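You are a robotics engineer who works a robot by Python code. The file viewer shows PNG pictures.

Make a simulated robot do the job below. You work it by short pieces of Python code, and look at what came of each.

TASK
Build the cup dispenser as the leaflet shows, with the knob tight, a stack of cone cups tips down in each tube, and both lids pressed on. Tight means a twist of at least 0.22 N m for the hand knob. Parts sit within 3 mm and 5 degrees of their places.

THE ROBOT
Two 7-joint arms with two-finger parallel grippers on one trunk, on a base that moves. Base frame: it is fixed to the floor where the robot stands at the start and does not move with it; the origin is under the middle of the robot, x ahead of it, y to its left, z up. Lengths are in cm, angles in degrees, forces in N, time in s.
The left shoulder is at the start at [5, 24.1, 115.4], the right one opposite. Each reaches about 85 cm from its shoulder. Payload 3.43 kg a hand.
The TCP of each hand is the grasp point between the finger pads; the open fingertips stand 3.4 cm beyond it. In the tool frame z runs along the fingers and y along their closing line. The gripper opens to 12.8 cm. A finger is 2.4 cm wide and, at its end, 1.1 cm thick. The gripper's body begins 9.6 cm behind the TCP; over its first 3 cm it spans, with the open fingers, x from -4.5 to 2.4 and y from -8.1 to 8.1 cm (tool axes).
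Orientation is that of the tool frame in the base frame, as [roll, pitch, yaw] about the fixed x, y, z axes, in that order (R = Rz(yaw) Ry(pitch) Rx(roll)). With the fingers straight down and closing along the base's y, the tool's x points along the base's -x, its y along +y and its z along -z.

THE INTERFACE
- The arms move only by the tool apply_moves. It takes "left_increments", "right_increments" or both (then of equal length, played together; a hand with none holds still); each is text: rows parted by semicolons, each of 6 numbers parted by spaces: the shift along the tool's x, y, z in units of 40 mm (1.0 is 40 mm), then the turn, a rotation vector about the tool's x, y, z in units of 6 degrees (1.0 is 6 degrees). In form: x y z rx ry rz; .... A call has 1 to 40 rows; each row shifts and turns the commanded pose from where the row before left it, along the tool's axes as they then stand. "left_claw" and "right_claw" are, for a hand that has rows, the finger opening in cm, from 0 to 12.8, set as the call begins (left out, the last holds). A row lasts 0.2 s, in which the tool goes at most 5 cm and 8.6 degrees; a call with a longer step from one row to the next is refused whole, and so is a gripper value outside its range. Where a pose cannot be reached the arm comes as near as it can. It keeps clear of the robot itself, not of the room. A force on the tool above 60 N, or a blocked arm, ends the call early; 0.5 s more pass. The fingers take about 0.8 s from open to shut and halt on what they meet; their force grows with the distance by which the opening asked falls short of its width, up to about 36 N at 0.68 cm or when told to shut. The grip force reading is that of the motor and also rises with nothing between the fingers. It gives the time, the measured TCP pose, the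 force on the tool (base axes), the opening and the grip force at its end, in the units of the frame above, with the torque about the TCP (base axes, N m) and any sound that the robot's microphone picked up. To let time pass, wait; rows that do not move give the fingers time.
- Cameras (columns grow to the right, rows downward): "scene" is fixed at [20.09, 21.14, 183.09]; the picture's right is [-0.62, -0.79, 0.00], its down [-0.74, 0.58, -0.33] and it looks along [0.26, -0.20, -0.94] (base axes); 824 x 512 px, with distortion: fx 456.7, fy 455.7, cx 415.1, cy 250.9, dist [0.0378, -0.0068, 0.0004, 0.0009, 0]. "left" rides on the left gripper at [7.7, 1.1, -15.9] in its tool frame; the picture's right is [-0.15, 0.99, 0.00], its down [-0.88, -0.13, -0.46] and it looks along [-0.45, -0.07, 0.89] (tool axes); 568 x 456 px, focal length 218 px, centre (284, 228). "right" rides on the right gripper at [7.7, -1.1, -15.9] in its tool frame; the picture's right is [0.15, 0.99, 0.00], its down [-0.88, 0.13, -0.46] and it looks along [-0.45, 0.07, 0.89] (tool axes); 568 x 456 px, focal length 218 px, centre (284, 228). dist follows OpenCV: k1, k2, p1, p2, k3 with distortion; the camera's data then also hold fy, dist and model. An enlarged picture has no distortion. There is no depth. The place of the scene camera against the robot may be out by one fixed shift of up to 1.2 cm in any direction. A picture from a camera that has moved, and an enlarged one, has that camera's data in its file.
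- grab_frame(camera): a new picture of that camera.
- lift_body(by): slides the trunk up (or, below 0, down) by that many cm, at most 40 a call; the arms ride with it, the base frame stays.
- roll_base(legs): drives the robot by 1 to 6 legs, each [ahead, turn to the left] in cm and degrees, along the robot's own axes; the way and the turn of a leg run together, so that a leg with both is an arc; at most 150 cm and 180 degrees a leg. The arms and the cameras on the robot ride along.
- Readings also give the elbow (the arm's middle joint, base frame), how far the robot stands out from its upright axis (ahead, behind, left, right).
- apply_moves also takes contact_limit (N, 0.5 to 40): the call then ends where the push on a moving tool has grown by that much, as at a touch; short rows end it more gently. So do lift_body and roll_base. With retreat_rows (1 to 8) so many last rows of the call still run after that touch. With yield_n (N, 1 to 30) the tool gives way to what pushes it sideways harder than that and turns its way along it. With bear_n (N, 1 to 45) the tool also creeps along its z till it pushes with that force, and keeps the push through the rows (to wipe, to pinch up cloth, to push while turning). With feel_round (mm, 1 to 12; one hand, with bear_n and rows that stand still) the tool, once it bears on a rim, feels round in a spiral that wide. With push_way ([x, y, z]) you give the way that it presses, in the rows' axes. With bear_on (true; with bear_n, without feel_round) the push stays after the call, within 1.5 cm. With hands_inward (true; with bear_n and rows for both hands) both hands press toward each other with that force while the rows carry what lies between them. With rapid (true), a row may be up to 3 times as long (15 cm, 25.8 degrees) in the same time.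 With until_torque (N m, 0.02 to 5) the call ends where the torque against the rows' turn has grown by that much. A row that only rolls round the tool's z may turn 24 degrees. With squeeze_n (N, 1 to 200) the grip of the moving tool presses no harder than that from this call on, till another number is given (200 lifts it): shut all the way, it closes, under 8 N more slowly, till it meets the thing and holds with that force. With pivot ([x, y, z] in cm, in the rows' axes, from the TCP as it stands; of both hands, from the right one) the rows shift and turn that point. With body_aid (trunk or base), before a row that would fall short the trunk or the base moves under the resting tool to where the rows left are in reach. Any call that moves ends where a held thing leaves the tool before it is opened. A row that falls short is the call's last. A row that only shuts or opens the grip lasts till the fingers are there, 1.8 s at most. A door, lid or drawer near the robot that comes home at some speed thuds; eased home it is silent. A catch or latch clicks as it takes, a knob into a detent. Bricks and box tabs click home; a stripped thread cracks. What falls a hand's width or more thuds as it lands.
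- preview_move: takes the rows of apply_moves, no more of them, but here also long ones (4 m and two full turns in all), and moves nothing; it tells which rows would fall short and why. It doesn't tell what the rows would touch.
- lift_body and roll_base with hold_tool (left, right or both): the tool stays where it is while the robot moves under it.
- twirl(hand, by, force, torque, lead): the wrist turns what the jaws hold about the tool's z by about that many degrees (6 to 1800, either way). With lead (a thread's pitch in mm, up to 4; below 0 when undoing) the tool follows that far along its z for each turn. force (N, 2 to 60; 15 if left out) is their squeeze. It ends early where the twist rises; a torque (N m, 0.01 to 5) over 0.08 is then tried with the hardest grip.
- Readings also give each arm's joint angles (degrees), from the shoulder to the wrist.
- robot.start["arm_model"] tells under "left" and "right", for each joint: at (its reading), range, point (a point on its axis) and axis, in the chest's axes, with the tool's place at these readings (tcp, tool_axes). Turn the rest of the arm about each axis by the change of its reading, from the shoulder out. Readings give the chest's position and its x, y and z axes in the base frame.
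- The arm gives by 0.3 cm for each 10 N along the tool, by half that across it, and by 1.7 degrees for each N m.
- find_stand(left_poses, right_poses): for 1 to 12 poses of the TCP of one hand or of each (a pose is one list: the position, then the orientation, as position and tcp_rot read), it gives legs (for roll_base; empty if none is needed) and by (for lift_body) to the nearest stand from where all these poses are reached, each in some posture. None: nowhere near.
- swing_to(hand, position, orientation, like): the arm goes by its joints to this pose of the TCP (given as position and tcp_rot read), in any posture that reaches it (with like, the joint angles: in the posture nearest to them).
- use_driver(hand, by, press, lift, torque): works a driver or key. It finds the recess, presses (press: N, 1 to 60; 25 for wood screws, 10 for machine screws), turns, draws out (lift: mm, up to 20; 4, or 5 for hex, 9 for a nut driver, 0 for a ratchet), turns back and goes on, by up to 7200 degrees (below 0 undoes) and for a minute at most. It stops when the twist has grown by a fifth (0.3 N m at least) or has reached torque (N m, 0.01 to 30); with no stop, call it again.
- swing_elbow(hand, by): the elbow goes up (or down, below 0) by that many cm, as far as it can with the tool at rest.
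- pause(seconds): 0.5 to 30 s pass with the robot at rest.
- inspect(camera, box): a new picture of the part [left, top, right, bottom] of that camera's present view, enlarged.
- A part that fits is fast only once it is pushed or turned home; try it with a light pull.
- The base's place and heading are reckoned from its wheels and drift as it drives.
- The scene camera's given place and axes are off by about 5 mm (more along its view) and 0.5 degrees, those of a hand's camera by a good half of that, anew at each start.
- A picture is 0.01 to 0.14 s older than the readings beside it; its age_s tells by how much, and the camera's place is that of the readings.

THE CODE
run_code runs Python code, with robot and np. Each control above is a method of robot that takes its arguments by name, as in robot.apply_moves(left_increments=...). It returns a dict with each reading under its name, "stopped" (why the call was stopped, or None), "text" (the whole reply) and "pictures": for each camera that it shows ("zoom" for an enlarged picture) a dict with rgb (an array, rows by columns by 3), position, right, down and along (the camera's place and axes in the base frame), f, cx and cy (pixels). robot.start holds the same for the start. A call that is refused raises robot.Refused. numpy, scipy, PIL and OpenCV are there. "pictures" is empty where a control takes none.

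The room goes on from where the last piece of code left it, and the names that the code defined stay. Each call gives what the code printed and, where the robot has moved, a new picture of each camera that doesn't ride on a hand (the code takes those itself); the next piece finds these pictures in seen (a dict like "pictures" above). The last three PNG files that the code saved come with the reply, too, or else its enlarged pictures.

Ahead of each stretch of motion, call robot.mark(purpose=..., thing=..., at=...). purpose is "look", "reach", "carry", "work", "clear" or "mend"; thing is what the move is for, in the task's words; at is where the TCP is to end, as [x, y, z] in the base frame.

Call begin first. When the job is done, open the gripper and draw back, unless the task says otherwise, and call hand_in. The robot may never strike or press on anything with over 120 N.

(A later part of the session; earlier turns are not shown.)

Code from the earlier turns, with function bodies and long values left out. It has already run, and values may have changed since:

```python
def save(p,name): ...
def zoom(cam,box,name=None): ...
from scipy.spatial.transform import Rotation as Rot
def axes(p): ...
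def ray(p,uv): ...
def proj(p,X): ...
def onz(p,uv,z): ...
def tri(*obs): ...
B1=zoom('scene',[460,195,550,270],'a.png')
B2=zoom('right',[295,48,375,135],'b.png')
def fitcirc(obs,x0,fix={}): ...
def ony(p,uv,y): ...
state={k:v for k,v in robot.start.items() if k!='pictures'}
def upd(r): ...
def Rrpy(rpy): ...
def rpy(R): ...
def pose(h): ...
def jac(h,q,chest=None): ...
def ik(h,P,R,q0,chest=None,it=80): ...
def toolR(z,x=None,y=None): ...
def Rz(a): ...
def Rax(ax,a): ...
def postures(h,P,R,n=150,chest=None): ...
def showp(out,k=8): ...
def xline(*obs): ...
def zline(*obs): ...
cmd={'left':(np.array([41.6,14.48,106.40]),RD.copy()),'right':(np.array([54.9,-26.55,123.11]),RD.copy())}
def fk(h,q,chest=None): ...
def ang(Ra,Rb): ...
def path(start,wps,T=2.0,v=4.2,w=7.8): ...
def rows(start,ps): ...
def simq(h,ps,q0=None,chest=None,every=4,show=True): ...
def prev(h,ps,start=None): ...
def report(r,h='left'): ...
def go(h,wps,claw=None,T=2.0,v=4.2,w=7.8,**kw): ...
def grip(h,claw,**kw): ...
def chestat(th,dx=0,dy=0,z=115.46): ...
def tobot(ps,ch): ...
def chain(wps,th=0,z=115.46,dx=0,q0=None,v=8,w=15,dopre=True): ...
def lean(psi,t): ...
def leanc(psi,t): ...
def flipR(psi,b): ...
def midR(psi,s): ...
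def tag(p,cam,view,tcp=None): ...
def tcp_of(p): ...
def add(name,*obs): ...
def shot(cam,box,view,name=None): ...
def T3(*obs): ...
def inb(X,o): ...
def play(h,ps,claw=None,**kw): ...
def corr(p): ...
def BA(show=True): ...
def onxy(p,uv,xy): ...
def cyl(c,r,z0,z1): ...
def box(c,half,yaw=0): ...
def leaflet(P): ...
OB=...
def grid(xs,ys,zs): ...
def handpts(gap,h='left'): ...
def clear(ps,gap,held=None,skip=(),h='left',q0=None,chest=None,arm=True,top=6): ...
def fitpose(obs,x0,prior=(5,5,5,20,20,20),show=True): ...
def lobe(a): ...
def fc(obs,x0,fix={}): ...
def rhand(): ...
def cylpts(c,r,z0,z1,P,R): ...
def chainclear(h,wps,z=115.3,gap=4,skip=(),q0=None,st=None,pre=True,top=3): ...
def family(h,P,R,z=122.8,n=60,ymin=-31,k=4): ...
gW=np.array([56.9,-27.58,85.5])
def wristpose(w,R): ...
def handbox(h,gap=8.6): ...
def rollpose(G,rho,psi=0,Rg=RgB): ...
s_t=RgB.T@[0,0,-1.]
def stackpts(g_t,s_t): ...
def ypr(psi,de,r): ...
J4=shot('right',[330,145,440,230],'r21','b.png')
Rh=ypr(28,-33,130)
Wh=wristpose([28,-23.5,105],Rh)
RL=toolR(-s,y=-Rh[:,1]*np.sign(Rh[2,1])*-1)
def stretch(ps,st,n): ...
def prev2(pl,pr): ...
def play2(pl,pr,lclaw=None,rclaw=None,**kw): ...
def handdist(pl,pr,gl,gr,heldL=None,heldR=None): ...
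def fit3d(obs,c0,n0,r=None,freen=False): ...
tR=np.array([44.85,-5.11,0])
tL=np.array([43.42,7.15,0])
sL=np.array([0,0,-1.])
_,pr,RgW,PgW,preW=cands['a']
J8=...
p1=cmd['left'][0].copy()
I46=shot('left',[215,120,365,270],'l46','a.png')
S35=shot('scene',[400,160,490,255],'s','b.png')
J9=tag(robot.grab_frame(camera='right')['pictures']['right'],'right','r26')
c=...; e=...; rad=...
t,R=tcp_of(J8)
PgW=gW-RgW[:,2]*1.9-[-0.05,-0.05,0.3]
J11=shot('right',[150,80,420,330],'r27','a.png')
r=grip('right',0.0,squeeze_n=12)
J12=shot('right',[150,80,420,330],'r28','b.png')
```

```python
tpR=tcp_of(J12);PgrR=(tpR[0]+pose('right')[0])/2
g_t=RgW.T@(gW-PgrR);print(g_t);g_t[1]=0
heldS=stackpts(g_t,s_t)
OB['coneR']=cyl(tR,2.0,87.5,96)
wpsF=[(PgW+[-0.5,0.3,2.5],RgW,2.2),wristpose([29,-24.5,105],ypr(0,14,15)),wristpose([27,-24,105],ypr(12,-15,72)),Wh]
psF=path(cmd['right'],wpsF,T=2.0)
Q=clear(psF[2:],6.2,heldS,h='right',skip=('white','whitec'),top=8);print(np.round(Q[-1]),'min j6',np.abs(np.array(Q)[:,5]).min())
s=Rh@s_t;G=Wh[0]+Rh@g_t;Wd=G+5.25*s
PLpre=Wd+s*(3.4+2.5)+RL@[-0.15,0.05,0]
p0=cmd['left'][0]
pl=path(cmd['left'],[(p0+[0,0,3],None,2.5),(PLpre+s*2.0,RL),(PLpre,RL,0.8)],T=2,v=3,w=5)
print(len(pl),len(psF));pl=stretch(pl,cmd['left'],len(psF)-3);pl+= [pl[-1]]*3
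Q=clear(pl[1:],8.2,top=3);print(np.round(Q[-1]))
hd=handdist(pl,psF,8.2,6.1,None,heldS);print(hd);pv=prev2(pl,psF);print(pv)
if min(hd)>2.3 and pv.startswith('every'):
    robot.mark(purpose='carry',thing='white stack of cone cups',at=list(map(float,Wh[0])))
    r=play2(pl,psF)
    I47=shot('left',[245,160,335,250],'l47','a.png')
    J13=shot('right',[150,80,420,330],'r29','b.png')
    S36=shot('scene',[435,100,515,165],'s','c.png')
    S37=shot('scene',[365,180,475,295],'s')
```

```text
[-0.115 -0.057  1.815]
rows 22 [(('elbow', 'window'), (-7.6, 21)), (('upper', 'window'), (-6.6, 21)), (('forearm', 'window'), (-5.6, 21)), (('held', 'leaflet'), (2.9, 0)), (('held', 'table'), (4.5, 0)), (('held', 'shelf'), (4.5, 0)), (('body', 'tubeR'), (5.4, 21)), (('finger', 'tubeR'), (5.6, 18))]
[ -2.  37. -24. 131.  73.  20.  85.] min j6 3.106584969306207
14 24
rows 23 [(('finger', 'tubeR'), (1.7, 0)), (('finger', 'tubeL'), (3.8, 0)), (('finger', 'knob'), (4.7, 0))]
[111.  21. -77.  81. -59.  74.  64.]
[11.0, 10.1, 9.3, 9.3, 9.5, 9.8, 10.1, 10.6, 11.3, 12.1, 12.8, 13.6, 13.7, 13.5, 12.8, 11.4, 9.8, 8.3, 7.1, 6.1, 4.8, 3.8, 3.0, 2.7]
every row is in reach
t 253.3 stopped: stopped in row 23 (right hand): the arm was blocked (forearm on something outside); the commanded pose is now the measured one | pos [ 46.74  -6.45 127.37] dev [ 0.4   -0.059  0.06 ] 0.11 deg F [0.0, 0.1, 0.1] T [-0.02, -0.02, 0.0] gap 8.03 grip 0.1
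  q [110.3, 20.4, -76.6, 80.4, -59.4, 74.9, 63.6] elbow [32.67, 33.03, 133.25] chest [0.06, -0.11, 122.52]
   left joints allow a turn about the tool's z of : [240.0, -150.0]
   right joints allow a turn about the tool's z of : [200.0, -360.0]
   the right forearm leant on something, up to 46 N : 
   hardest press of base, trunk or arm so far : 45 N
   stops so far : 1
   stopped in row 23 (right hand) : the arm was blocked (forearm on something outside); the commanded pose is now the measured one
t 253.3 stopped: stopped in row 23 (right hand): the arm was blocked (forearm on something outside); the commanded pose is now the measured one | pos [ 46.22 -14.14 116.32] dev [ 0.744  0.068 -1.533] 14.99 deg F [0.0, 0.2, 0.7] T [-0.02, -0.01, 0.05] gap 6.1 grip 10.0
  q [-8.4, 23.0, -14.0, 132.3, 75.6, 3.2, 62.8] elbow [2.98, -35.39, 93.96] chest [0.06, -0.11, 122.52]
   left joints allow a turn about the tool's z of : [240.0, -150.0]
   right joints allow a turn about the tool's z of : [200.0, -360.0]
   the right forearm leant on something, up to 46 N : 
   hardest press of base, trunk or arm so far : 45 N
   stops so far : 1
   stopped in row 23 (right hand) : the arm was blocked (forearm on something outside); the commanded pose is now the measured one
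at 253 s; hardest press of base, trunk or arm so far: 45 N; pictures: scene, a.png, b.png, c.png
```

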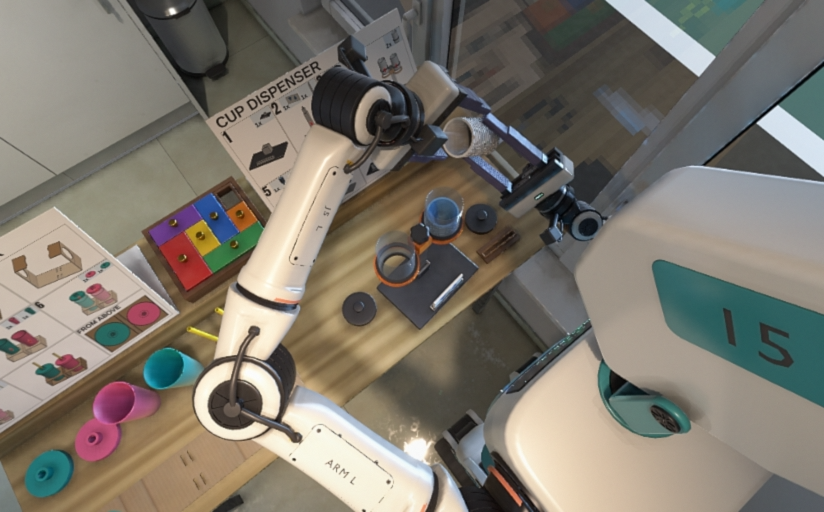

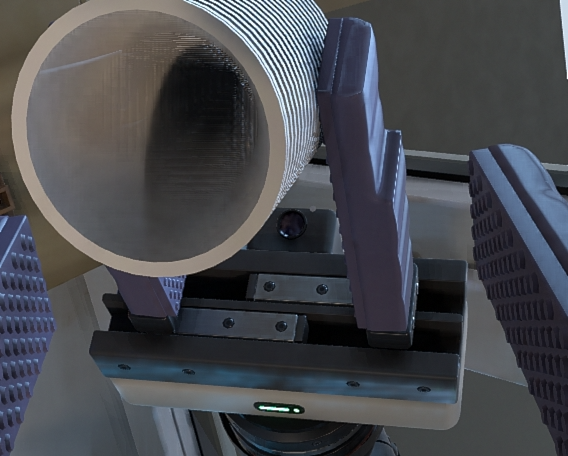

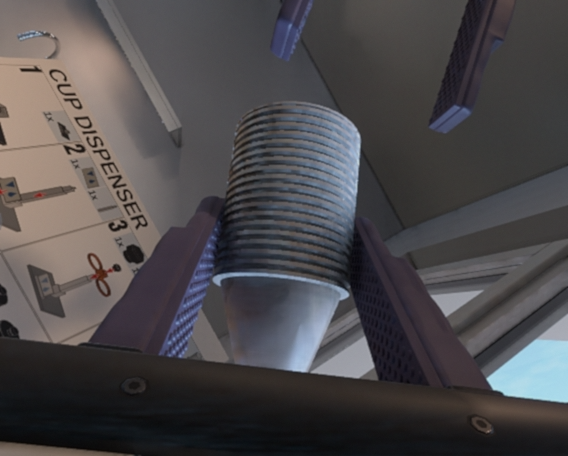

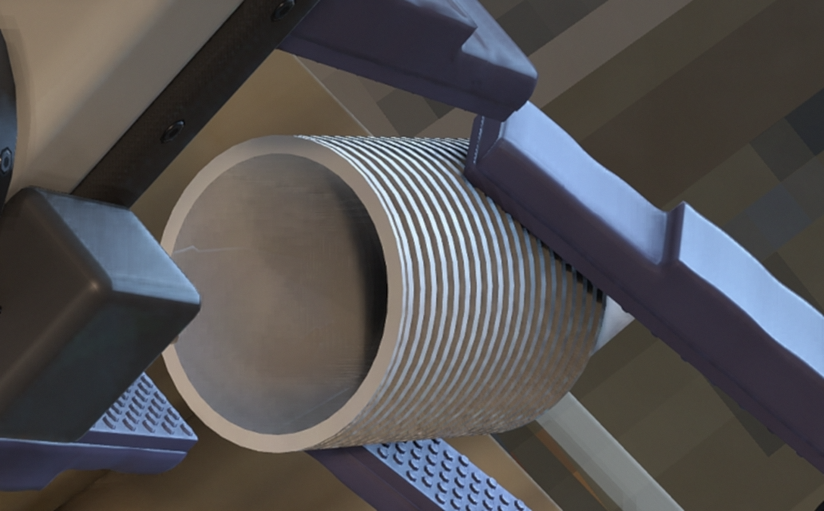

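```python
print(r['text'][-700:])
cmd['left']=pl[-1] if np.linalg.norm(pl[-1][0]-pose('left')[0])<0.15 else (pose('left')[0]-[0.2,-0.03,0],RL)
pm,Rm=pose('right')
robot.mark(purpose='mend',thing='right elbow at the window',at=list(map(float,pm)))
r=upd(robot.swing_elbow(hand='right',by=-2.4));report(r,'right');print(r['stands out'],r['robot x, y, heading'],r['chest axes'])
report(r,'left')
```

```text
angles: [-8.4, 23.0, -14.0, 132.3, 75.6, 3.2, 62.8]
right_elbow: [2.98, -35.39, 93.96]
left joints allow a turn about the tool's z of: [240.0, -150.0]
right joints allow a turn about the tool's z of: [200.0, -360.0]
the right forearm leant on something, up to 46 N
trunk travel left (down, up): [-39.7, 0.4]
robot x, y, heading: [-0.07, 0.2, -0.0]
stands out: [56.0, 28.0, 39.8, 42.1]
chest position: [0.06, -0.11, 122.52]
chest axes: [[1.0, 0.0002, -0.0002], [-0.0002, 1.0, 0.0004], [0.0002, -0.0004, 1.0]]
hardest press of base, trunk or arm so far: 45 N
stops so far: 1
stopped in row 23 (right hand): the arm was blocked (forearm on something outside); the commanded pose is now the measured one
t 253.8 stopped: None | pos [ 46.17 -14.11 116.29] dev [-0.05  0.03 -0.03] 0.28 deg F [-0.8, -0.1, -0.4] T [0.02, -0.02, 0.01] gap 6.1 grip 10.2
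  q [-8.4, 23.3, -14.1, 132.3, 75.6, 3.4, 62.9] elbow [2.7, -35.81, 93.96] chest [0.05, -0.06, 122.51]
   right hand out of reach, approached as far as the arm can : row 1
   hardest press of base, trunk or arm so far : 45 N
   stops so far : 1
[56.0, 28.0, 39.9, 42.2] [-0.08, 0.22, -0.0] [[1.0, 0.0, -0.0001], [0.0, 1.0, 0.0001], [0.0001, -0.0001, 1.0]]
t 253.8 stopped: None | pos [ 46.54  -6.32 127.38] dev [0.   0.1  0.01] 0.11 deg F [0.1, 0.6, -0.6] T [-0.03, -0.01, 0.01] gap 8.03 grip 0.0
  q [110.3, 20.4, -76.5, 80.5, -59.4, 74.8, 63.7] elbow [32.67, 33.03, 133.25] chest [0.05, -0.06, 122.51]
   right hand out of reach, approached as far as the arm can : row 1
   hardest press of base, trunk or arm so far : 45 N
   stops so far : 1
at 254 s; hardest press of base, trunk or arm so far: 45 N; pictures: scene
```

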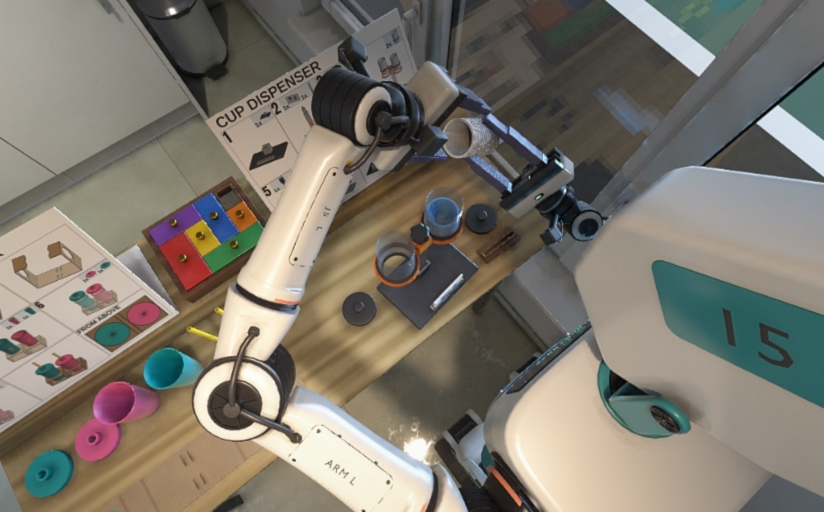

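```python
qa=np.array(state['right_joint angles']);qb=np.array([-11.0,-1.5,-0.4,131.3,100.2,-24.8,43.2])
qb,e,_=ik('right',Wh[0],Wh[1],qb);print(np.round(qb,1),e)
jp=[]
for f_ in np.linspace(0,1,8):
    p,R,pts,_=fk('right',qa+(qb-qa)*f_);jp.append((p,R));print(np.round(p,1),'elbow',np.round(pts[3],1),'wrist',np.round(pts[5],1),'tip',np.round(p+R@(g_t-10.3*s_t),1))
print(handdist([cmd['left']]*8,jp,8.0,6.1,None,heldS))
clear(jp,6.1,heldS,h='right',arm=False,skip=('white','whitec'),top=4)
```

```text
[-11.1  -2.6  -0.2 131.2 101.5 -25.5  41.3] 0.0005544675031944584
[ 46.4 -14.3 116.3] elbow [  2.8 -36.   93.9] wrist [ 27.5 -23.3 105.3] tip [ 47.1 -21.8 110.8]
[ 46.7 -14.2 116.2] elbow [  2.5 -34.2  93.2] wrist [ 27.7 -23.3 105.4] tip [ 47.4 -21.6 110.5]
[ 46.8 -14.1 116.1] elbow [  2.2 -32.3  92.7] wrist [ 27.9 -23.2 105.5] tip [ 47.6 -21.3 110.2]
[ 46.8 -14.  116.2] elbow [  2.  -30.4  92.2] wrist [ 28.  -23.3 105.5] tip [ 47.7 -21.  110.1]
[ 46.7 -13.9 116.5] elbow [  1.7 -28.5  91.9] wrist [ 28.  -23.3 105.4] tip [ 47.8 -20.7 110.1]
[ 46.4 -13.9 116.8] elbow [  1.5 -26.6  91.7] wrist [ 28.1 -23.4 105.3] tip [ 47.7 -20.5 110.3]
[ 46.  -14.  117.3] elbow [  1.2 -24.7  91.7] wrist [ 28.1 -23.4 105.2] tip [ 47.5 -20.3 110.5]
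[ 45.5 -14.2 117.9] elbow [  1.  -22.8  91.7] wrist [ 28.  -23.5 105. ] tip [ 47.3 -20.2 110.9]
[4.1, 4.1, 4.1, 4.0, 3.7, 3.3, 3.1, 2.6]
rows 8 [(('finger', 'tubeR'), (4.8, 2)), (('body', 'tubeR'), (5.0, 2)), (('body', 'ringR'), (6.9, 5)), (('held', 'tubeR'), (7.7, 3))]
at 254 s; hardest press of base, trunk or arm so far: 45 N; pictures: none, as the robot has not moved
```

```python
robot.mark(purpose='mend',thing='right elbow at the window',at=list(map(float,Wh[0])))
try:
    r=upd(robot.swing_to(hand='right',position=list(map(float,Wh[0])),orientation=list(map(float,rpy(Wh[1]))),like=list(map(float,qb))))
    cmd['right']=(Wh[0].copy(),Wh[1].copy());report(r,'right');print(r['stands out']);report(r,'left')
except robot.Refused as e: print('refused',e)
I47=shot('left',[245,160,335,250],'l48','a.png')
J13=shot('right',[150,80,420,330],'r30','b.png')
S36=shot('scene',[435,100,515,165],'s','c.png')
S37=shot('scene',[365,180,475,295],'s')
```

```text
refused it found no way there; nothing moved
at 254 s; hardest press of base, trunk or arm so far: 45 N; pictures: scene, a.png, b.png, c.png
```

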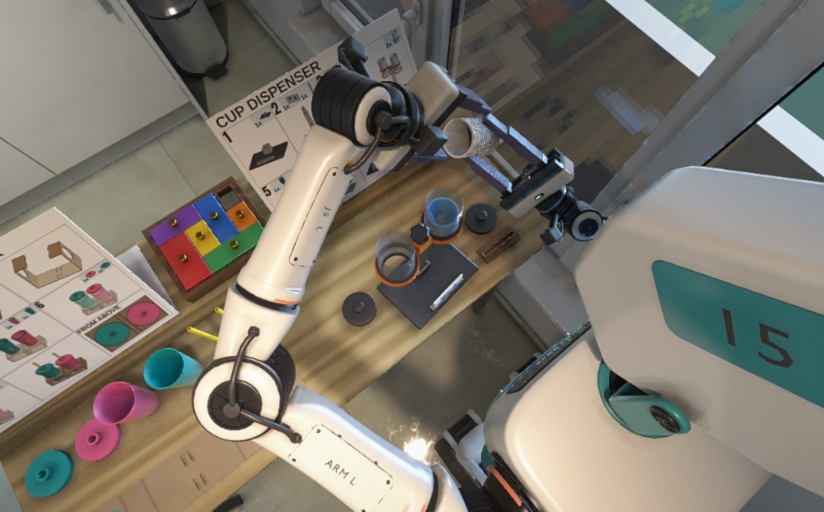

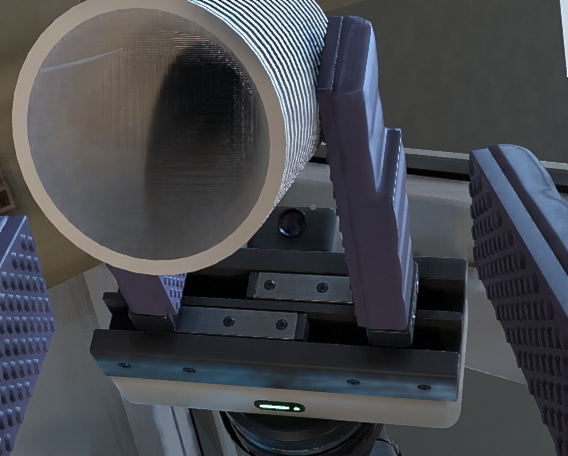

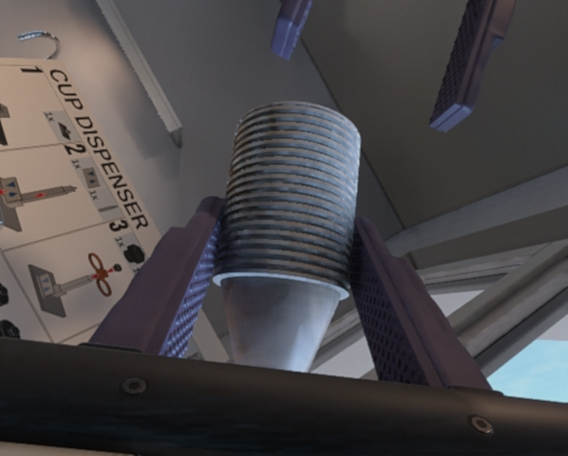

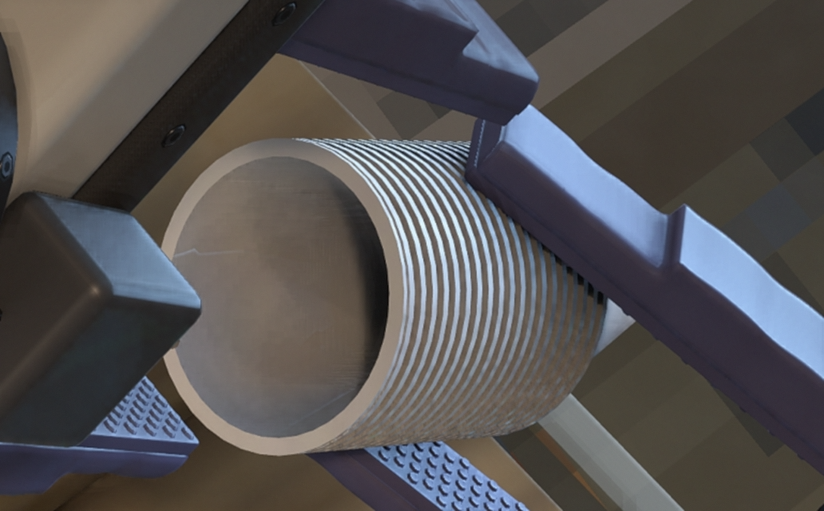

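```python
def swivel_to(h,P,R,q0,j2):
    q,e,_=ik(h,P,R,q0)
    for _ in range(200):
        p,Rc,pts,J=jac(h,q);n=np.linalg.svd(J)[2][-1]
        if abs(q[1]-j2)<0.1:break
        q=q+n*np.clip((j2-q[1])/n[1],-2,2);q,e,_=ik(h,P,R,q)
    return q
pm,Rm=pose('right')
done=False
for nm,(P_,R_),j2 in(('handover pose',Wh,5),('present pose',(pm,Rm),5),('present pose',(pm,Rm),12)):
    qb2=swivel_to('right',P_,R_,qb,j2);print(nm,np.round(qb2,1),fk('right',qb2)[2][3])
    try:
        r=upd(robot.swing_to(hand='right',position=list(map(float,P_)),orientation=list(map(float,rpy(R_))),like=list(map(float,qb2))))
        cmd['right']=(P_.copy(),R_.copy());report(r,'right');print(r['stands out']);done=True;break
    except robot.Refused as e: print('refused',e)
```

```text
handover pose [-10.9   5.   -4.  131.2 110.1 -18.   35.6] [  1.185 -26.732  91.787]
refused it found no way there; nothing moved
present pose [-11.8   5.   -4.7 132.5  90.2 -15.7  40.4] [  0.69  -26.703  91.851]
t 254.9 stopped: None | pos [ 46.16 -14.07 116.28] dev [-0.01  0.04 -0.01] 0.27 deg F [-0.7, 0.8, -0.4] T [-0.01, 0.01, 0.0] gap 6.1 grip 10.5
  q [-11.6, 6.0, -5.1, 132.6, 89.0, -14.8, 42.2] elbow [0.79, -27.13, 91.67] chest [0.04, -0.03, 122.51]
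   hardest press of base, trunk or arm so far : 45 N
   stops so far : 1
[56.0, 28.0, 39.9, 32.1]
at 255 s; hardest press of base, trunk or arm so far: 45 N; pictures: scene
```

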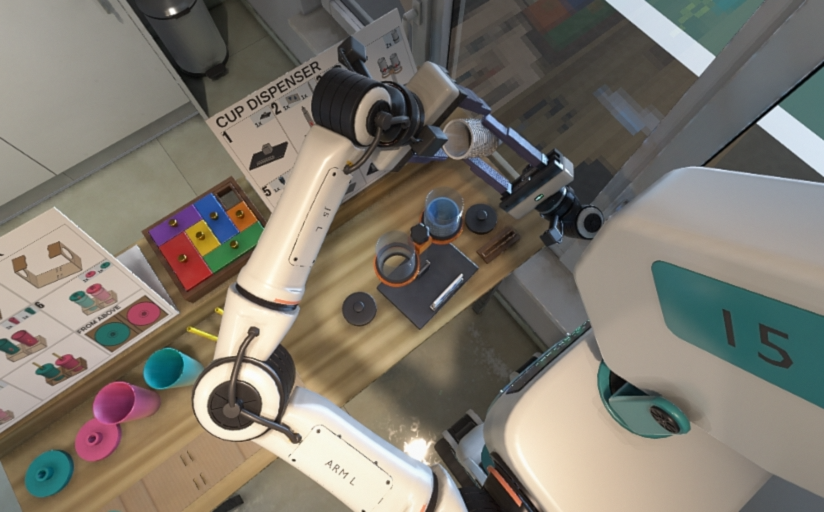

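```python
J13=shot('right',[150,80,420,330],'r31','b.png')
tr=tcp_of(J13);pm,Rm=pose('right');Pr=(tr[0]+pm)/2;Rr=Rot.from_matrix([tr[1],Rm]).mean().as_matrix()
s=Rr@s_t;Wd=Pr+Rr@(g_t+5.25*s_t);print(s,Wd)
RLb=toolR(-s,y=Rr[:,1]);PLpre=Wd+s*(3.4+2.0)+RLb@[-0.2,0.05,0]
pl=path(cmd['left'],[(PLpre,RLb)],T=1.6,v=2,w=4)
hd=handdist(pl,[cmd['right']]*len(pl),8.0,6.1,None,heldS);print(hd);Q=clear(pl,8.0,top=3);pv=prev('left',pl);print(pv)
assert min(hd)>1.5 and pv.startswith('every')
robot.mark(purpose='reach',thing='white stack of cone cups',at=list(map(float,Wd+s*2.1)))
r=play('left',pl)
I48=shot('left',[245,160,335,250],'l49','a.png')
S38=shot('scene',[430,105,510,170],'s','c.png')
```

```text
[0.071 0.787 0.612] [ 48.039  -9.299 120.38 ]
[3.9, 3.6, 3.0, 2.7, 2.3, 2.3]
rows 6 [(('finger', 'tubeR'), (10.1, 5)), (('finger', 'tubeL'), (13.4, 5)), (('finger', 'knob'), (14.0, 5))]
every row is in reach
t 256.6 stopped: None | pos [ 48.29  -4.99 123.78] dev [0.072 0.055 0.072] 0.25 deg F [0.2, -0.6, 0.2] T [-0.02, 0.04, -0.02] gap 8.03 grip 0.0
  q [97.1, 25.8, -71.6, 81.5, -55.3, 69.8, 46.2] elbow [33.17, 36.01, 126.73] chest [0.04, -0.05, 122.51]
   left joints allow a turn about the tool's z of : [220.0, -170.0]
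   hardest press of base, trunk or arm so far : 45 N
   stops so far : 1
at 257 s; hardest press of base, trunk or arm so far: 45 N; pictures: scene, b.png, a.png, c.png
```

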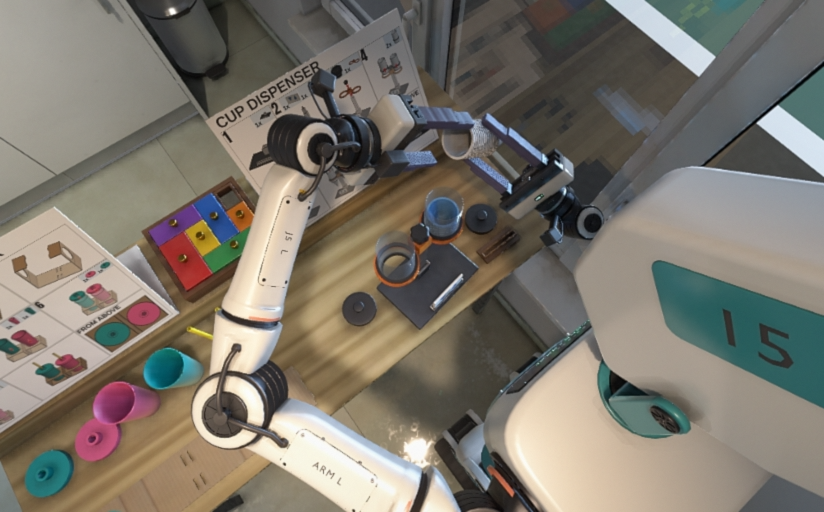

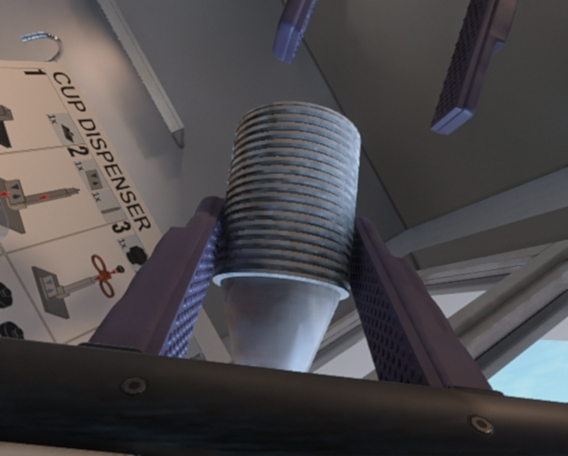

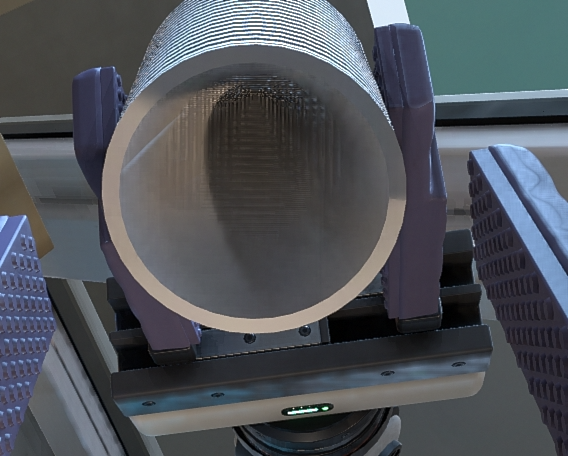

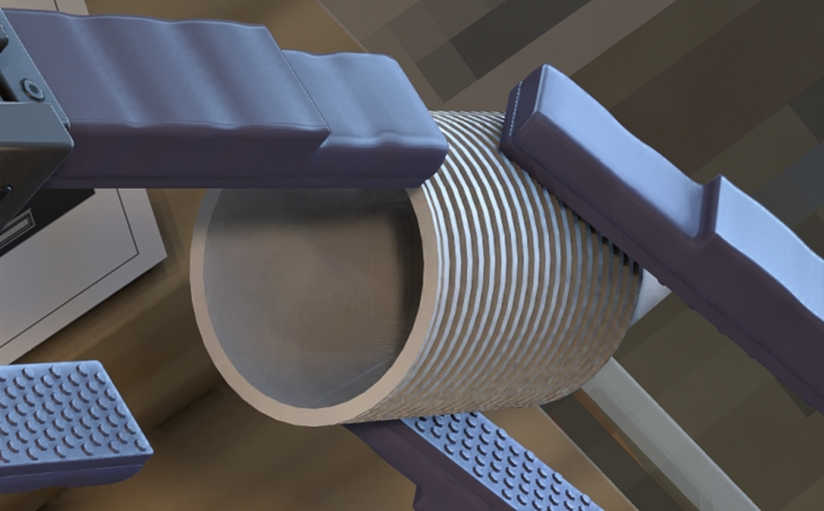

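```python
ptsL=[(102,190),(139,91),(252,44),(366,87),(406,188),(367,289),(255,333),(141,291)]
ptsS=[(190,272),(215,368),(310,426),(395,385),(440,265),(422,190),(208,190)]
tl=tcp_of(I48)
c,rad,n,e=fit3d([(I48,ptsL),(S38,ptsS)],Wd,s,None,True);rel=tl[1].T@(c-tl[0]);print(c,rad,rel,tl[1].T@n,e)
c2,rad,n,e=fit3d([(I48,ptsL)],Wd,s,3.105);rel2=tl[1].T@(c2-tl[0]);print(rel2,e,'from right pose',tl[1].T@(Wd-tl[0]))
rel=(rel+rel2)/2
PL=cmd['left'][0]+RLb@np.array([rel[0],rel[1],rel[2]-2.08])
robot.mark(purpose='reach',thing='white stack of cone cups',at=list(map(float,PL)))
r=go('left',[(PL,RLb)],v=1.8,T=1.5,claw=7.6)
r=grip('left',0.0,squeeze_n=18)
I49=shot('left',[225,140,355,270],'l50','a.png')
J14=shot('right',[200,90,370,260],'r32','b.png')
```

```text
[ 48.023  -9.174 120.539] 3.086113875998145 [0.243 0.023 5.329] [ 0.022  0.019 -1.   ] 0.03281504633790848
[ 0.234 -0.009  5.282] 0.024695032549493772 from right pose [ 0.266 -0.028  5.524]
t 257.9 stopped: None | pos [ 48.3   -7.54 121.63] dev [ 0.078  0.087 -0.131] 0.21 deg F [-1.0, 1.2, -0.1] T [0.0, 0.01, 0.01] gap 7.63 grip 0.0
  q [95.8, 22.8, -73.1, 81.6, -57.4, 66.4, 47.0] elbow [34.46, 34.35, 126.07] chest [0.05, -0.05, 122.51]
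   left joints allow a turn about the tool's z of : [220.0, -180.0]
   hardest press of base, trunk or arm so far : 45 N
   stops so far : 1
t 259.0 stopped: None | pos [ 48.32  -7.54 121.59] dev [ 0.098  0.087 -0.171] 0.18 deg F [-0.5, 0.3, -0.1] T [-0.04, 0.01, -0.02] gap 6.08 grip 16.8
  q [95.7, 22.8, -73.2, 81.5, -57.5, 66.4, 47.0] elbow [34.46, 34.35, 126.07] chest [0.04, -0.05, 122.51]
   left_mean force : [0.1, 0.61, 0.12]
   right_mean force : [0.15, -0.17, -0.23]
   left joints allow a turn about the tool's z of : [220.0, -180.0]
   hardest press of base, trunk or arm so far : 45 N
   stops so far : 1
at 259 s; hardest press of base, trunk or arm so far: 45 N; pictures: scene, a.png, b.png
```

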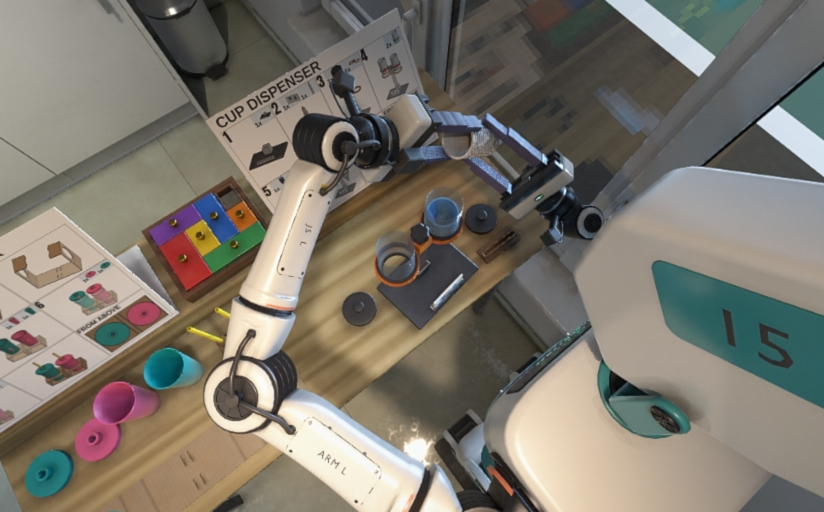

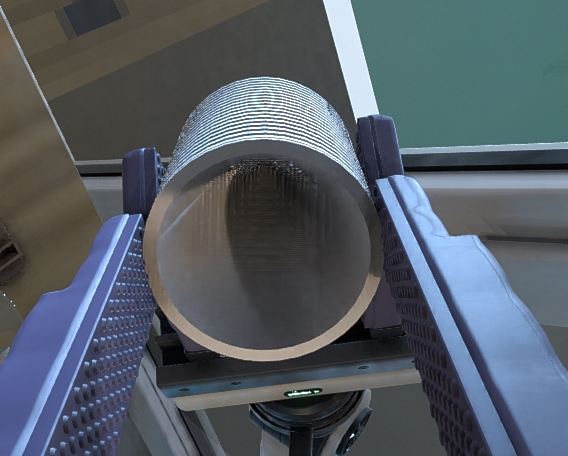

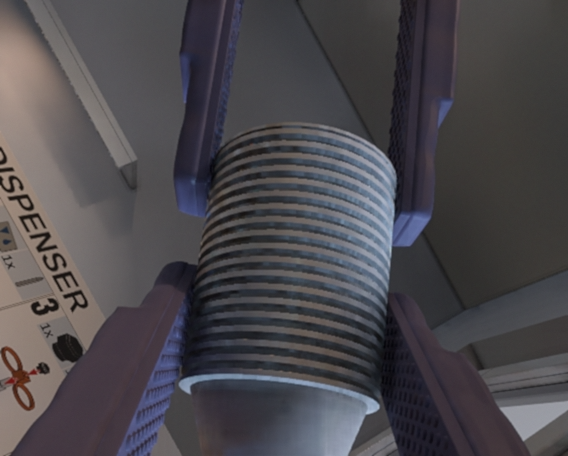

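```python
robot.mark(purpose='clear',thing='white stack of cone cups',at=list(map(float,cmd['right'][0])))
r=grip('right',8.8)
I50=shot('left',[225,140,355,270],'l51','a.png')
tl=tcp_of(I50)
c,rad,n,e=fit3d([(I50,[(142,244),(178,168),(262,139),(348,168),(384,246),(350,325),(264,360),(178,325)])],Wd,s,3.105);w_t=tl[1].T@(c-tl[0]);print(w_t,e)
del OB['white'],OB['whitec']
print('lid top',fc([(J4,[(78,262),(130,212),(220,185),(330,176),(440,190),(506,232),(470,282),(380,316),(190,325),(110,300)]),(B1,[(141,160),(170,88),(245,57),(325,85),(359,160),(325,230),(245,256),(170,228)]),(B2,[(137,330),(165,258),(235,226),(295,255),(314,320),(285,392),(215,424),(158,395)])],[45,-19,81.6,3.7]))
print('lid bottom',fc([(J4,[(80,185),(130,138),(220,107),(330,96),(440,112),(503,155)])],[45.06,-18.9,80.3,3.7],fix={'x':45.06,'y':-18.9}))
print('head top',fc([(J4,[(213,338),(240,324),(280,319),(320,321),(344,332),(320,351),(275,358),(235,352)]),(B1,[(223,137),(256,105),(290,137),(256,169)]),(B2,[(204,326),(232,296),(260,326),(232,357)])],[45,-19,83.1,1.1]))
print('head bottom',fc([(J4,[(211,310),(235,292),(280,286),(325,290),(343,303)])],[45.06,-18.9,82.4,1.1],fix={'x':45.06,'y':-18.9}))
print('stem',fc([(J4,[(228,265),(250,251),(280,248),(310,251),(327,262)])],[45.06,-18.9,81.6,0.8],fix={'x':45.06,'y':-18.9}))
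```

```text
t 259.8 stopped: None | pos [ 46.17 -14.11 116.26] dev [ 0.    0.   -0.03] 0.14 deg F [-0.1, 0.5, 0.1] T [-0.03, 0.01, 0.01] gap 8.82 grip 0.0
  q [-11.6, 6.0, -5.1, 132.5, 90.4, -14.7, 40.8] elbow [0.76, -27.14, 92.07] chest [0.04, -0.05, 122.51]
   left_mean force : [0.12, -0.14, 0.21]
   right_mean force : [0.11, -0.47, 0.21]
   right joints allow a turn about the tool's z of : [200.0, -360.0]
   hardest press of base, trunk or arm so far : 45 N
   stops so far : 1
[ 0.015 -0.035  2.183] 0.020071995961790354
lid top (array([ 45.076, -18.821,  81.561,   3.847]), 0.062)
lid bottom (array([ 45.06 , -18.9  ,  80.136,   3.895]), 0.045)
head top (array([ 45.045, -18.809,  83.147,   1.171]), 0.056)
head bottom (array([ 45.06 , -18.9  ,  82.508,   1.194]), 0.079)
stem (array([ 45.06 , -18.9  ,  81.626,   0.927]), 0.071)
at 260 s; hardest press of base, trunk or arm so far: 45 N; pictures: scene, a.png
```

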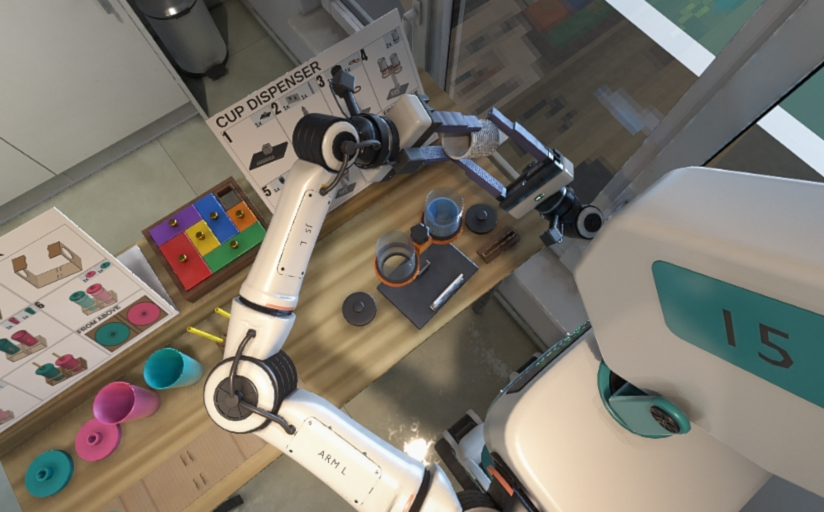

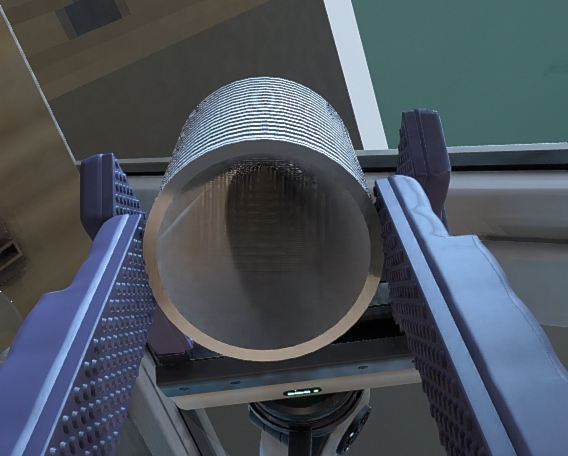

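```python
w_t=np.array([0.0,0,2.17]);heldL=stackpts(w_t-5.25*sL,sL)
RL3=toolR([0,0,-1],y=[0.1,-1,0])
PL3=np.array([tL[0],tL[1],107.5+1.4+15.55])-RL3@w_t-[0.1,0,0]
p0=cmd['left'][0]
plW=path(cmd['left'],[(p0+s*8.5,None,3),(PL3+[0,0,0.6],RL3),(PL3-[0,0,7.7],RL3,2.0)],T=2.0,w=6.5,v=3.5)
Q=clear(plW,6.1,heldL,top=4,skip=('tubeL',));print(np.round(Q[-1]),np.abs(np.array(Q)[:,5]).max())
for p,R in plW:print(np.round(p+R@(w_t-15.55*sL)-tL,1),end='')
print();print(handdist(plW,[cmd['right']]*len(plW),6.1,8.8,heldL),prev('left',plW))
lidR=np.array([45.06,-18.84,0])
OB['lidR']=cyl(lidR,3.87,80,81.6);OB['lidRk']=cyl(lidR,1.2,80,83.15)
def simstat(ps,q0):
    q=np.array(q0,float);ey_=[];Qs=[];err=0
    for p,R in ps:
        q,e,pts=ik('right',p,R,q);Qs.append(q);ey_.append(min(pts[3][1],pts[5][1]));err=max(err,e)
    Qs=np.array(Qs);return Qs,dict(ymin=round(min(ey_),1),j6min=round(np.abs(Qs[:,5]).min()),j6max=round(np.abs(Qs[:,5]).max()),j4=round(Qs[:,3].max()),err=round(err,2),end=np.round(Qs[-1]))
q0=state['right_joint angles']
res_={}
for de in(25,32):
  for psi in(-5,10):
    Rl=ypr(psi,de,0);Pl=np.array([lidR[0],lidR[1],83.25])-Rl[:,2]*2.5;prel=Pl-Rl[:,2]*2+[0,0,3.5]
    for nm,mid in(('a',wristpose([23,-25.5,102],ypr(16,6,62))),('b',wristpose([23,-24,101],ypr(18,2,70))),('c',wristpose([22,-26,100],ypr(20,5,45)))):
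        pr=path(cmd['right'],[mid,(prel,Rl)],T=1.8)
        Qs,st_=simstat(pr,q0);print(de,psi,nm,st_);res_[(de,psi,nm)]=(pr,Qs,Rl,Pl,prel)
```

```text
rows 18 [(('held', 'ringL'), (1.4, 17)), (('held', 'tubeR'), (3.0, 9)), (('held', 'knob'), (3.0, 17)), (('held', 'post'), (4.6, 17))]
[117.  22. -90.  89. -64. 101.  75.] 108.62198860870495
[  3.6 -28.1 111.4][  3.7 -26.4 112.7][  4.  -24.2 114.4][  4.  -22.  115.3][  3.9 -19.9 114.7][  3.5 -17.6 113.5][  3.2 -15.2 112.4][  2.7 -12.7 111.5][  2.2 -10.1 110.7][  1.7  -7.4 110.1][  1.1  -4.7 109.7][  0.4  -2.  109.5][ -0.   -0.4 108.7][ -0.1   0.  107. ][ -0.1   0.  105.1][ -0.1  -0.  103.2][ -0.1  -0.  101.7][ -0.1  -0.  101.2]
[1.2, 1.4, 2.2, 2.5, 2.1, 0.5, 1.7, 4.4, 6.9, 9.1, 11.4, 13.0, 13.9, 13.9, 13.7, 13.0, 12.7, 12.6] every row is in reach
25 -5 a {'ymin': np.float64(-29.8), 'j6min': 15, 'j6max': 38, 'j4': 136, 'err': 0.01, 'end': array([-32.,  -3., -15., 131., -33., -38.,  24.])}
25 -5 b {'ymin': np.float64(-29.2), 'j6min': 15, 'j6max': 38, 'j4': 136, 'err': 0.01, 'end': array([-32.,  -3., -15., 131., -33., -38.,  24.])}
25 -5 c {'ymin': np.float64(-32.6), 'j6min': 15, 'j6max': 38, 'j4': 135, 'err': 0.01, 'end': array([-32.,  -3., -15., 131., -33., -38.,  24.])}
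25 10 a {'ymin': np.float64(-30.8), 'j6min': 15, 'j6max': 35, 'j4': 135, 'err': 0.01, 'end': array([-31.,  12.,  -8., 133.,  -1., -35.,   7.])}
25 10 b {'ymin': np.float64(-30.2), 'j6min': 15, 'j6max': 35, 'j4': 134, 'err': 0.01, 'end': array([-32.,  11.,  -7., 133.,   1., -35.,   5.])}
25 10 c {'ymin': np.float64(-32.6), 'j6min': 15, 'j6max': 35, 'j4': 134, 'err': 0.01, 'end': array([-32.,   6.,  -5., 133.,   6., -35.,  -5.])}
32 -5 a {'ymin': np.float64(-29.8), 'j6min': 15, 'j6max': 52, 'j4': 138, 'err': 0.01, 'end': array([-27.,  -3., -16., 134., -26., -52.,  18.])}
32 -5 b {'ymin': np.float64(-29.2), 'j6min': 15, 'j6max': 52, 'j4': 138, 'err': 0.01, 'end': array([-27.,  -3., -16., 134., -26., -52.,  18.])}
32 -5 c {'ymin': np.float64(-32.6), 'j6min': 15, 'j6max': 52, 'j4': 137, 'err': 0.01, 'end': array([-27.,  -3., -16., 134., -26., -52.,  18.])}
32 10 a {'ymin': np.float64(-32.1), 'j6min': 15, 'j6max': 50, 'j4': 136, 'err': 0.01, 'end': array([-26.,  16., -10., 136.,  -0., -50.,  11.])}
32 10 b {'ymin': np.float64(-31.5), 'j6min': 15, 'j6max': 50, 'j4': 136, 'err': 0.01, 'end': array([-26.,  14.,  -9., 136.,   1., -50.,   9.])}
32 10 c {'ymin': np.float64(-32.6), 'j6min': 15, 'j6max': 50, 'j4': 136, 'err': 0.01, 'end': array([-27.,   8.,  -6., 136.,   4., -50.,   0.])}
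at 260 s; hardest press of base, trunk or arm so far: 45 N; pictures: scene
```

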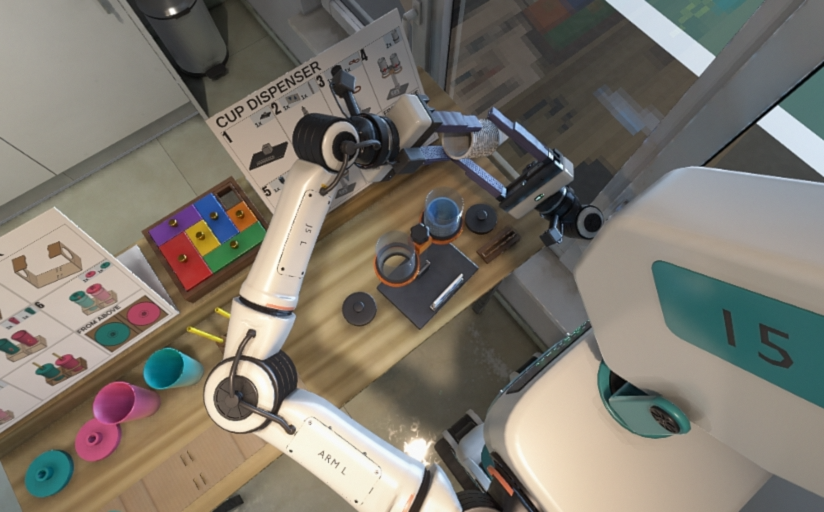

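```python
plW=path(cmd['left'],[(p0+s*11,None,3),(np.array([46.5,8.0,128.3]),Rot.from_matrix([RLb,RLb,RL3]).mean().as_matrix()),(PL3+[0,0,0.6],RL3),(PL3-[0,0,7.7],RL3,2.0)],T=2.0,w=6.5,v=3.5)
def clearmin(ps,gap,held=None,skip=(),h='left',q0=None):
    hp=handpts(gap,h)
    if held is not None:hp['held']=held
    Q=simq(h,ps,q0,None,show=False);out={}
    for i,(p,R) in enumerate(ps):
        parts={k:(v@R.T+p,0) for k,v in hp.items()};pts=fk(h,Q[i])[2]
        parts['wrist']=(np.linspace(p-R[:,2]*17,pts[5],4),5.0);parts['forearm']=(np.linspace(pts[5],pts[3],10),4.5);parts['elbow']=(pts[3][None],6.5);parts['upper']=(np.linspace(pts[3],pts[1],8),5.5)
        for k,(P,rad) in parts.items():
            for n,f in OB.items():
                if n in skip or (k,n) in skip:continue
                d=f(P).min()-rad
                if d<out.get((k,n),(99,))[0]:out[(k,n)]=(round(float(d),1),i)
    srt=sorted(out.items(),key=lambda kv:kv[1]);print('rows',len(ps),srt[:6],'end q',np.round(Q[-1]))
    arm=min(v[0] for k,v in out.items() if k[0] in('wrist','forearm','elbow','upper','body','cam'))
    return srt[0][1][0],arm,Q
m,arm,Q=clearmin(plW,6.1,heldL,skip=('tubeL',))
for p,R in plW:print(np.round(p+R@(w_t-15.55*sL)-tL,1),end='')
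hd=handdist(plW,[cmd['right']]*len(plW),6.1,8.8,heldL);pv=prev('left',plW);print('\n',hd,pv)
if m>1.2 and arm>3 and min(hd[2:])>1.9 and pv.startswith('every'):
    robot.mark(purpose='carry',thing='white stack of cone cups',at=[float(tL[0]),float(tL[1]),111.15])
    r=play('left',plW)
    I51=shot('left',[215,120,365,270],'l52','a.png')
    S39=shot('scene',[355,200,445,295],'s','b.png')
    print(tcp_of(I51)[0],cmd['left'][0])
```

```text
rows 19 [(('held', 'ringL'), (1.4, 18)), (('held', 'knob'), (3.0, 18)), (('held', 'post'), (4.6, 18)), (('held', 'tubeR'), (4.8, 9)), (('held', 'ringR'), (8.1, 18)), (('finger', 'tubeR'), (9.3, 0))] end q [117.  22. -89.  89. -65. 101.  75.]
[  3.6 -28.1 111.4][  3.7 -26.4 112.7][  4.  -24.2 114.5][  4.2 -21.9 116.2][  4.1 -19.2 116.8][  3.7 -15.8 116. ][  3.1 -12.2 114.7][  2.7  -9.3 113.5][  2.3  -7.6 112.4][  1.9  -6.1 111.4][  1.4  -4.5 110.7][  0.9  -2.8 110.1][  0.3  -1.2 109.6][ -0.   -0.2 108.7][ -0.1  -0.  107. ][ -0.1  -0.  105.1][ -0.1  -0.  103.2][ -0.1  -0.  101.7][ -0.1  -0.  101.2]
 [1.2, 1.4, 2.2, 3.0, 3.3, 2.1, 4.5, 7.2, 9.0, 10.8, 12.0, 13.2, 13.8, 14.1, 13.9, 13.6, 13.0, 12.7, 12.6] every row is in reach
t 264.1 stopped: None | pos [ 43.41   7.19 118.94] dev [0.09 0.04 0.02] 0.31 deg F [-0.7, -0.6, -0.1] T [-0.01, 0.0, 0.01] gap 6.08 grip 17.8
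  q [121.5, 22.0, -95.6, 88.7, -60.9, 97.2, 72.6] elbow [30.22, 34.16, 137.81] chest [-0.04, 0.05, 122.54]
   left joints allow a turn about the tool's z of : [250.0, -130.0]
   hardest press of base, trunk or arm so far : 45 N
   stops so far : 1
[ 43.272   7.317 118.889] [ 43.32   7.15 118.92]
at 264 s; hardest press of base, trunk or arm so far: 45 N; pictures: scene, a.png, b.png
```

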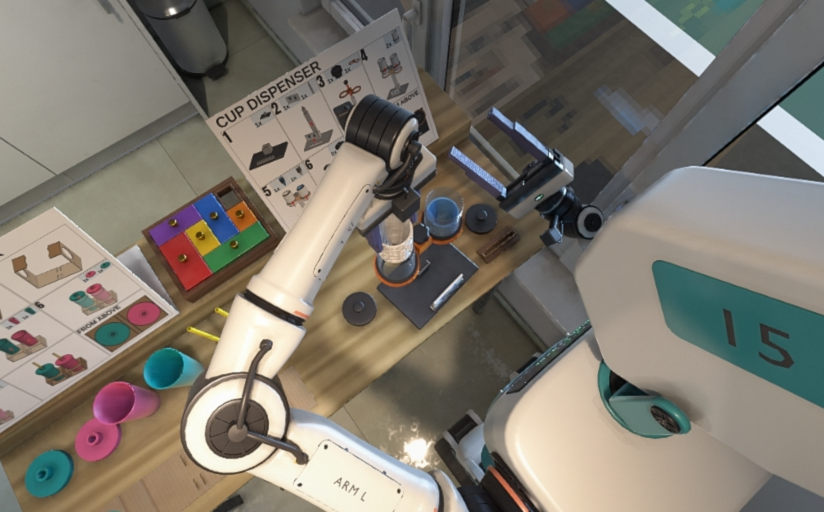

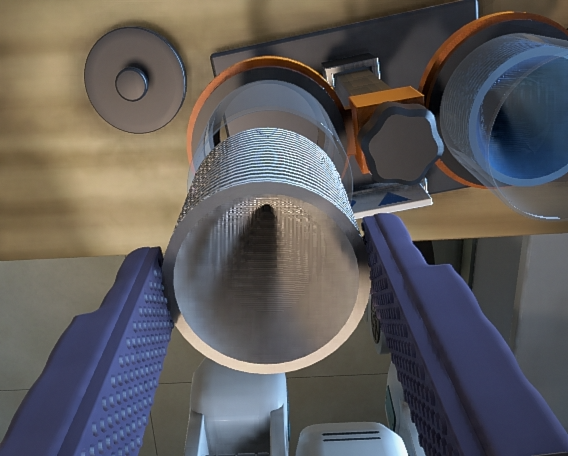

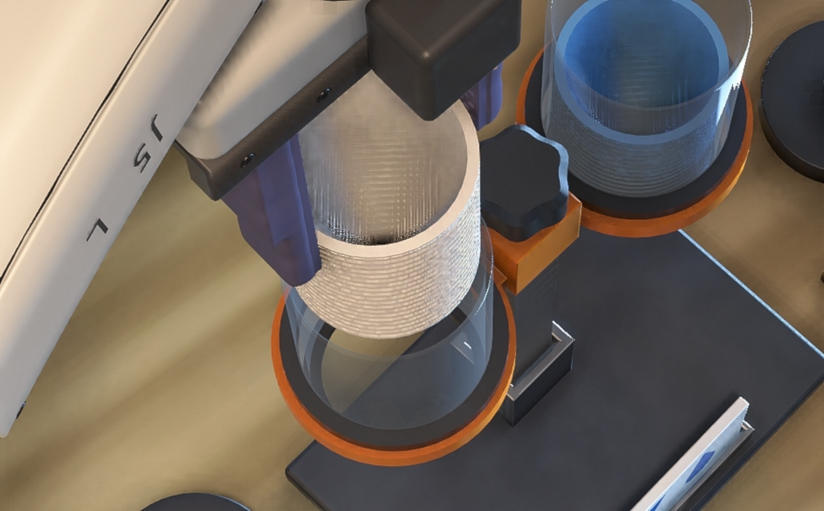

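```python
zw=116.75
a1=fc([(S39,[(297,290),(330,327),(385,338),(445,318),(478,265)])],[43,7,zw-7.3,3.1],fix={'z':zw-7.25,'r':3.1})
a2=fc([(S39,[(284,290),(320,348),(390,366),(455,338),(493,262)])],[43,7,107.5,3.5],fix={'z':107.5,'r':3.47})
b1=fc([(I51,[(186,196),(205,156),(262,128),(320,148),(345,188)])],[43,7,zw-7.3,3.1],fix={'z':zw-7.25,'r':3.1})
b2=fc([(I51,[(189,170),(215,130),(262,112),(312,126),(350,175)])],[43,7,107.5,3.5],fix={'z':107.5,'r':3.47})
print(a1,a2,b1,b2,sep='\n')
d=((a2[0]-a1[0])+(b2[0]-b1[0]))[:2]/2;print(d)
assert np.linalg.norm(d)<0.35
p1=cmd['left'][0].copy();p1[:2]+=d-[0.05,0];p2=p1.copy();p2[2]=111.15;p1[2]-=0.8
r=go('left',[(p1,None,0.5),(p2,None,0.5)],T=1,contact_limit=3)
I52=shot('left',[215,120,365,270],'l53','a.png')
S40=shot('scene',[355,200,445,295],'s','b.png')
```

```text
(array([ 43.289,   7.302, 109.5  ,   3.1  ]), 0.032)
(array([ 43.375,   7.22 , 107.5  ,   3.47 ]), 0.055)
(array([ 43.354,   7.351, 109.5  ,   3.1  ]), 0.044)
(array([ 43.205,   7.278, 107.5  ,   3.47 ]), 0.039)
[-0.031 -0.078]
t 265.8 stopped: stopped in row 6 (left hand): the force on the tool changed by as much as was asked; the commanded pose now lies on the row's line, as far along as the tool got | pos [ 43.17   7.11 117.  ] dev [-0.069  0.038  5.85 ] 0.31 deg F [0.4, 0.2, -0.4] T [0.01, -0.01, 0.01] gap 6.08 grip 17.0
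  q [120.0, 22.5, -96.3, 90.9, -62.2, 95.1, 73.7] elbow [30.55, 34.12, 137.16] chest [-0.04, 0.05, 122.53]
   left joints allow a turn about the tool's z of : [250.0, -130.0]
   hardest press of base, trunk or arm so far : 45 N
   stops so far : 1
   stopped in row 6 (left hand) : the force on the tool changed by as much as was asked; the commanded pose now lies on the row's line, as far along as the tool got
  cmd now [ 43.239   7.072 117.076] fit 0.14
at 266 s; hardest press of base, trunk or arm so far: 45 N; pictures: scene, a.png, b.png
```

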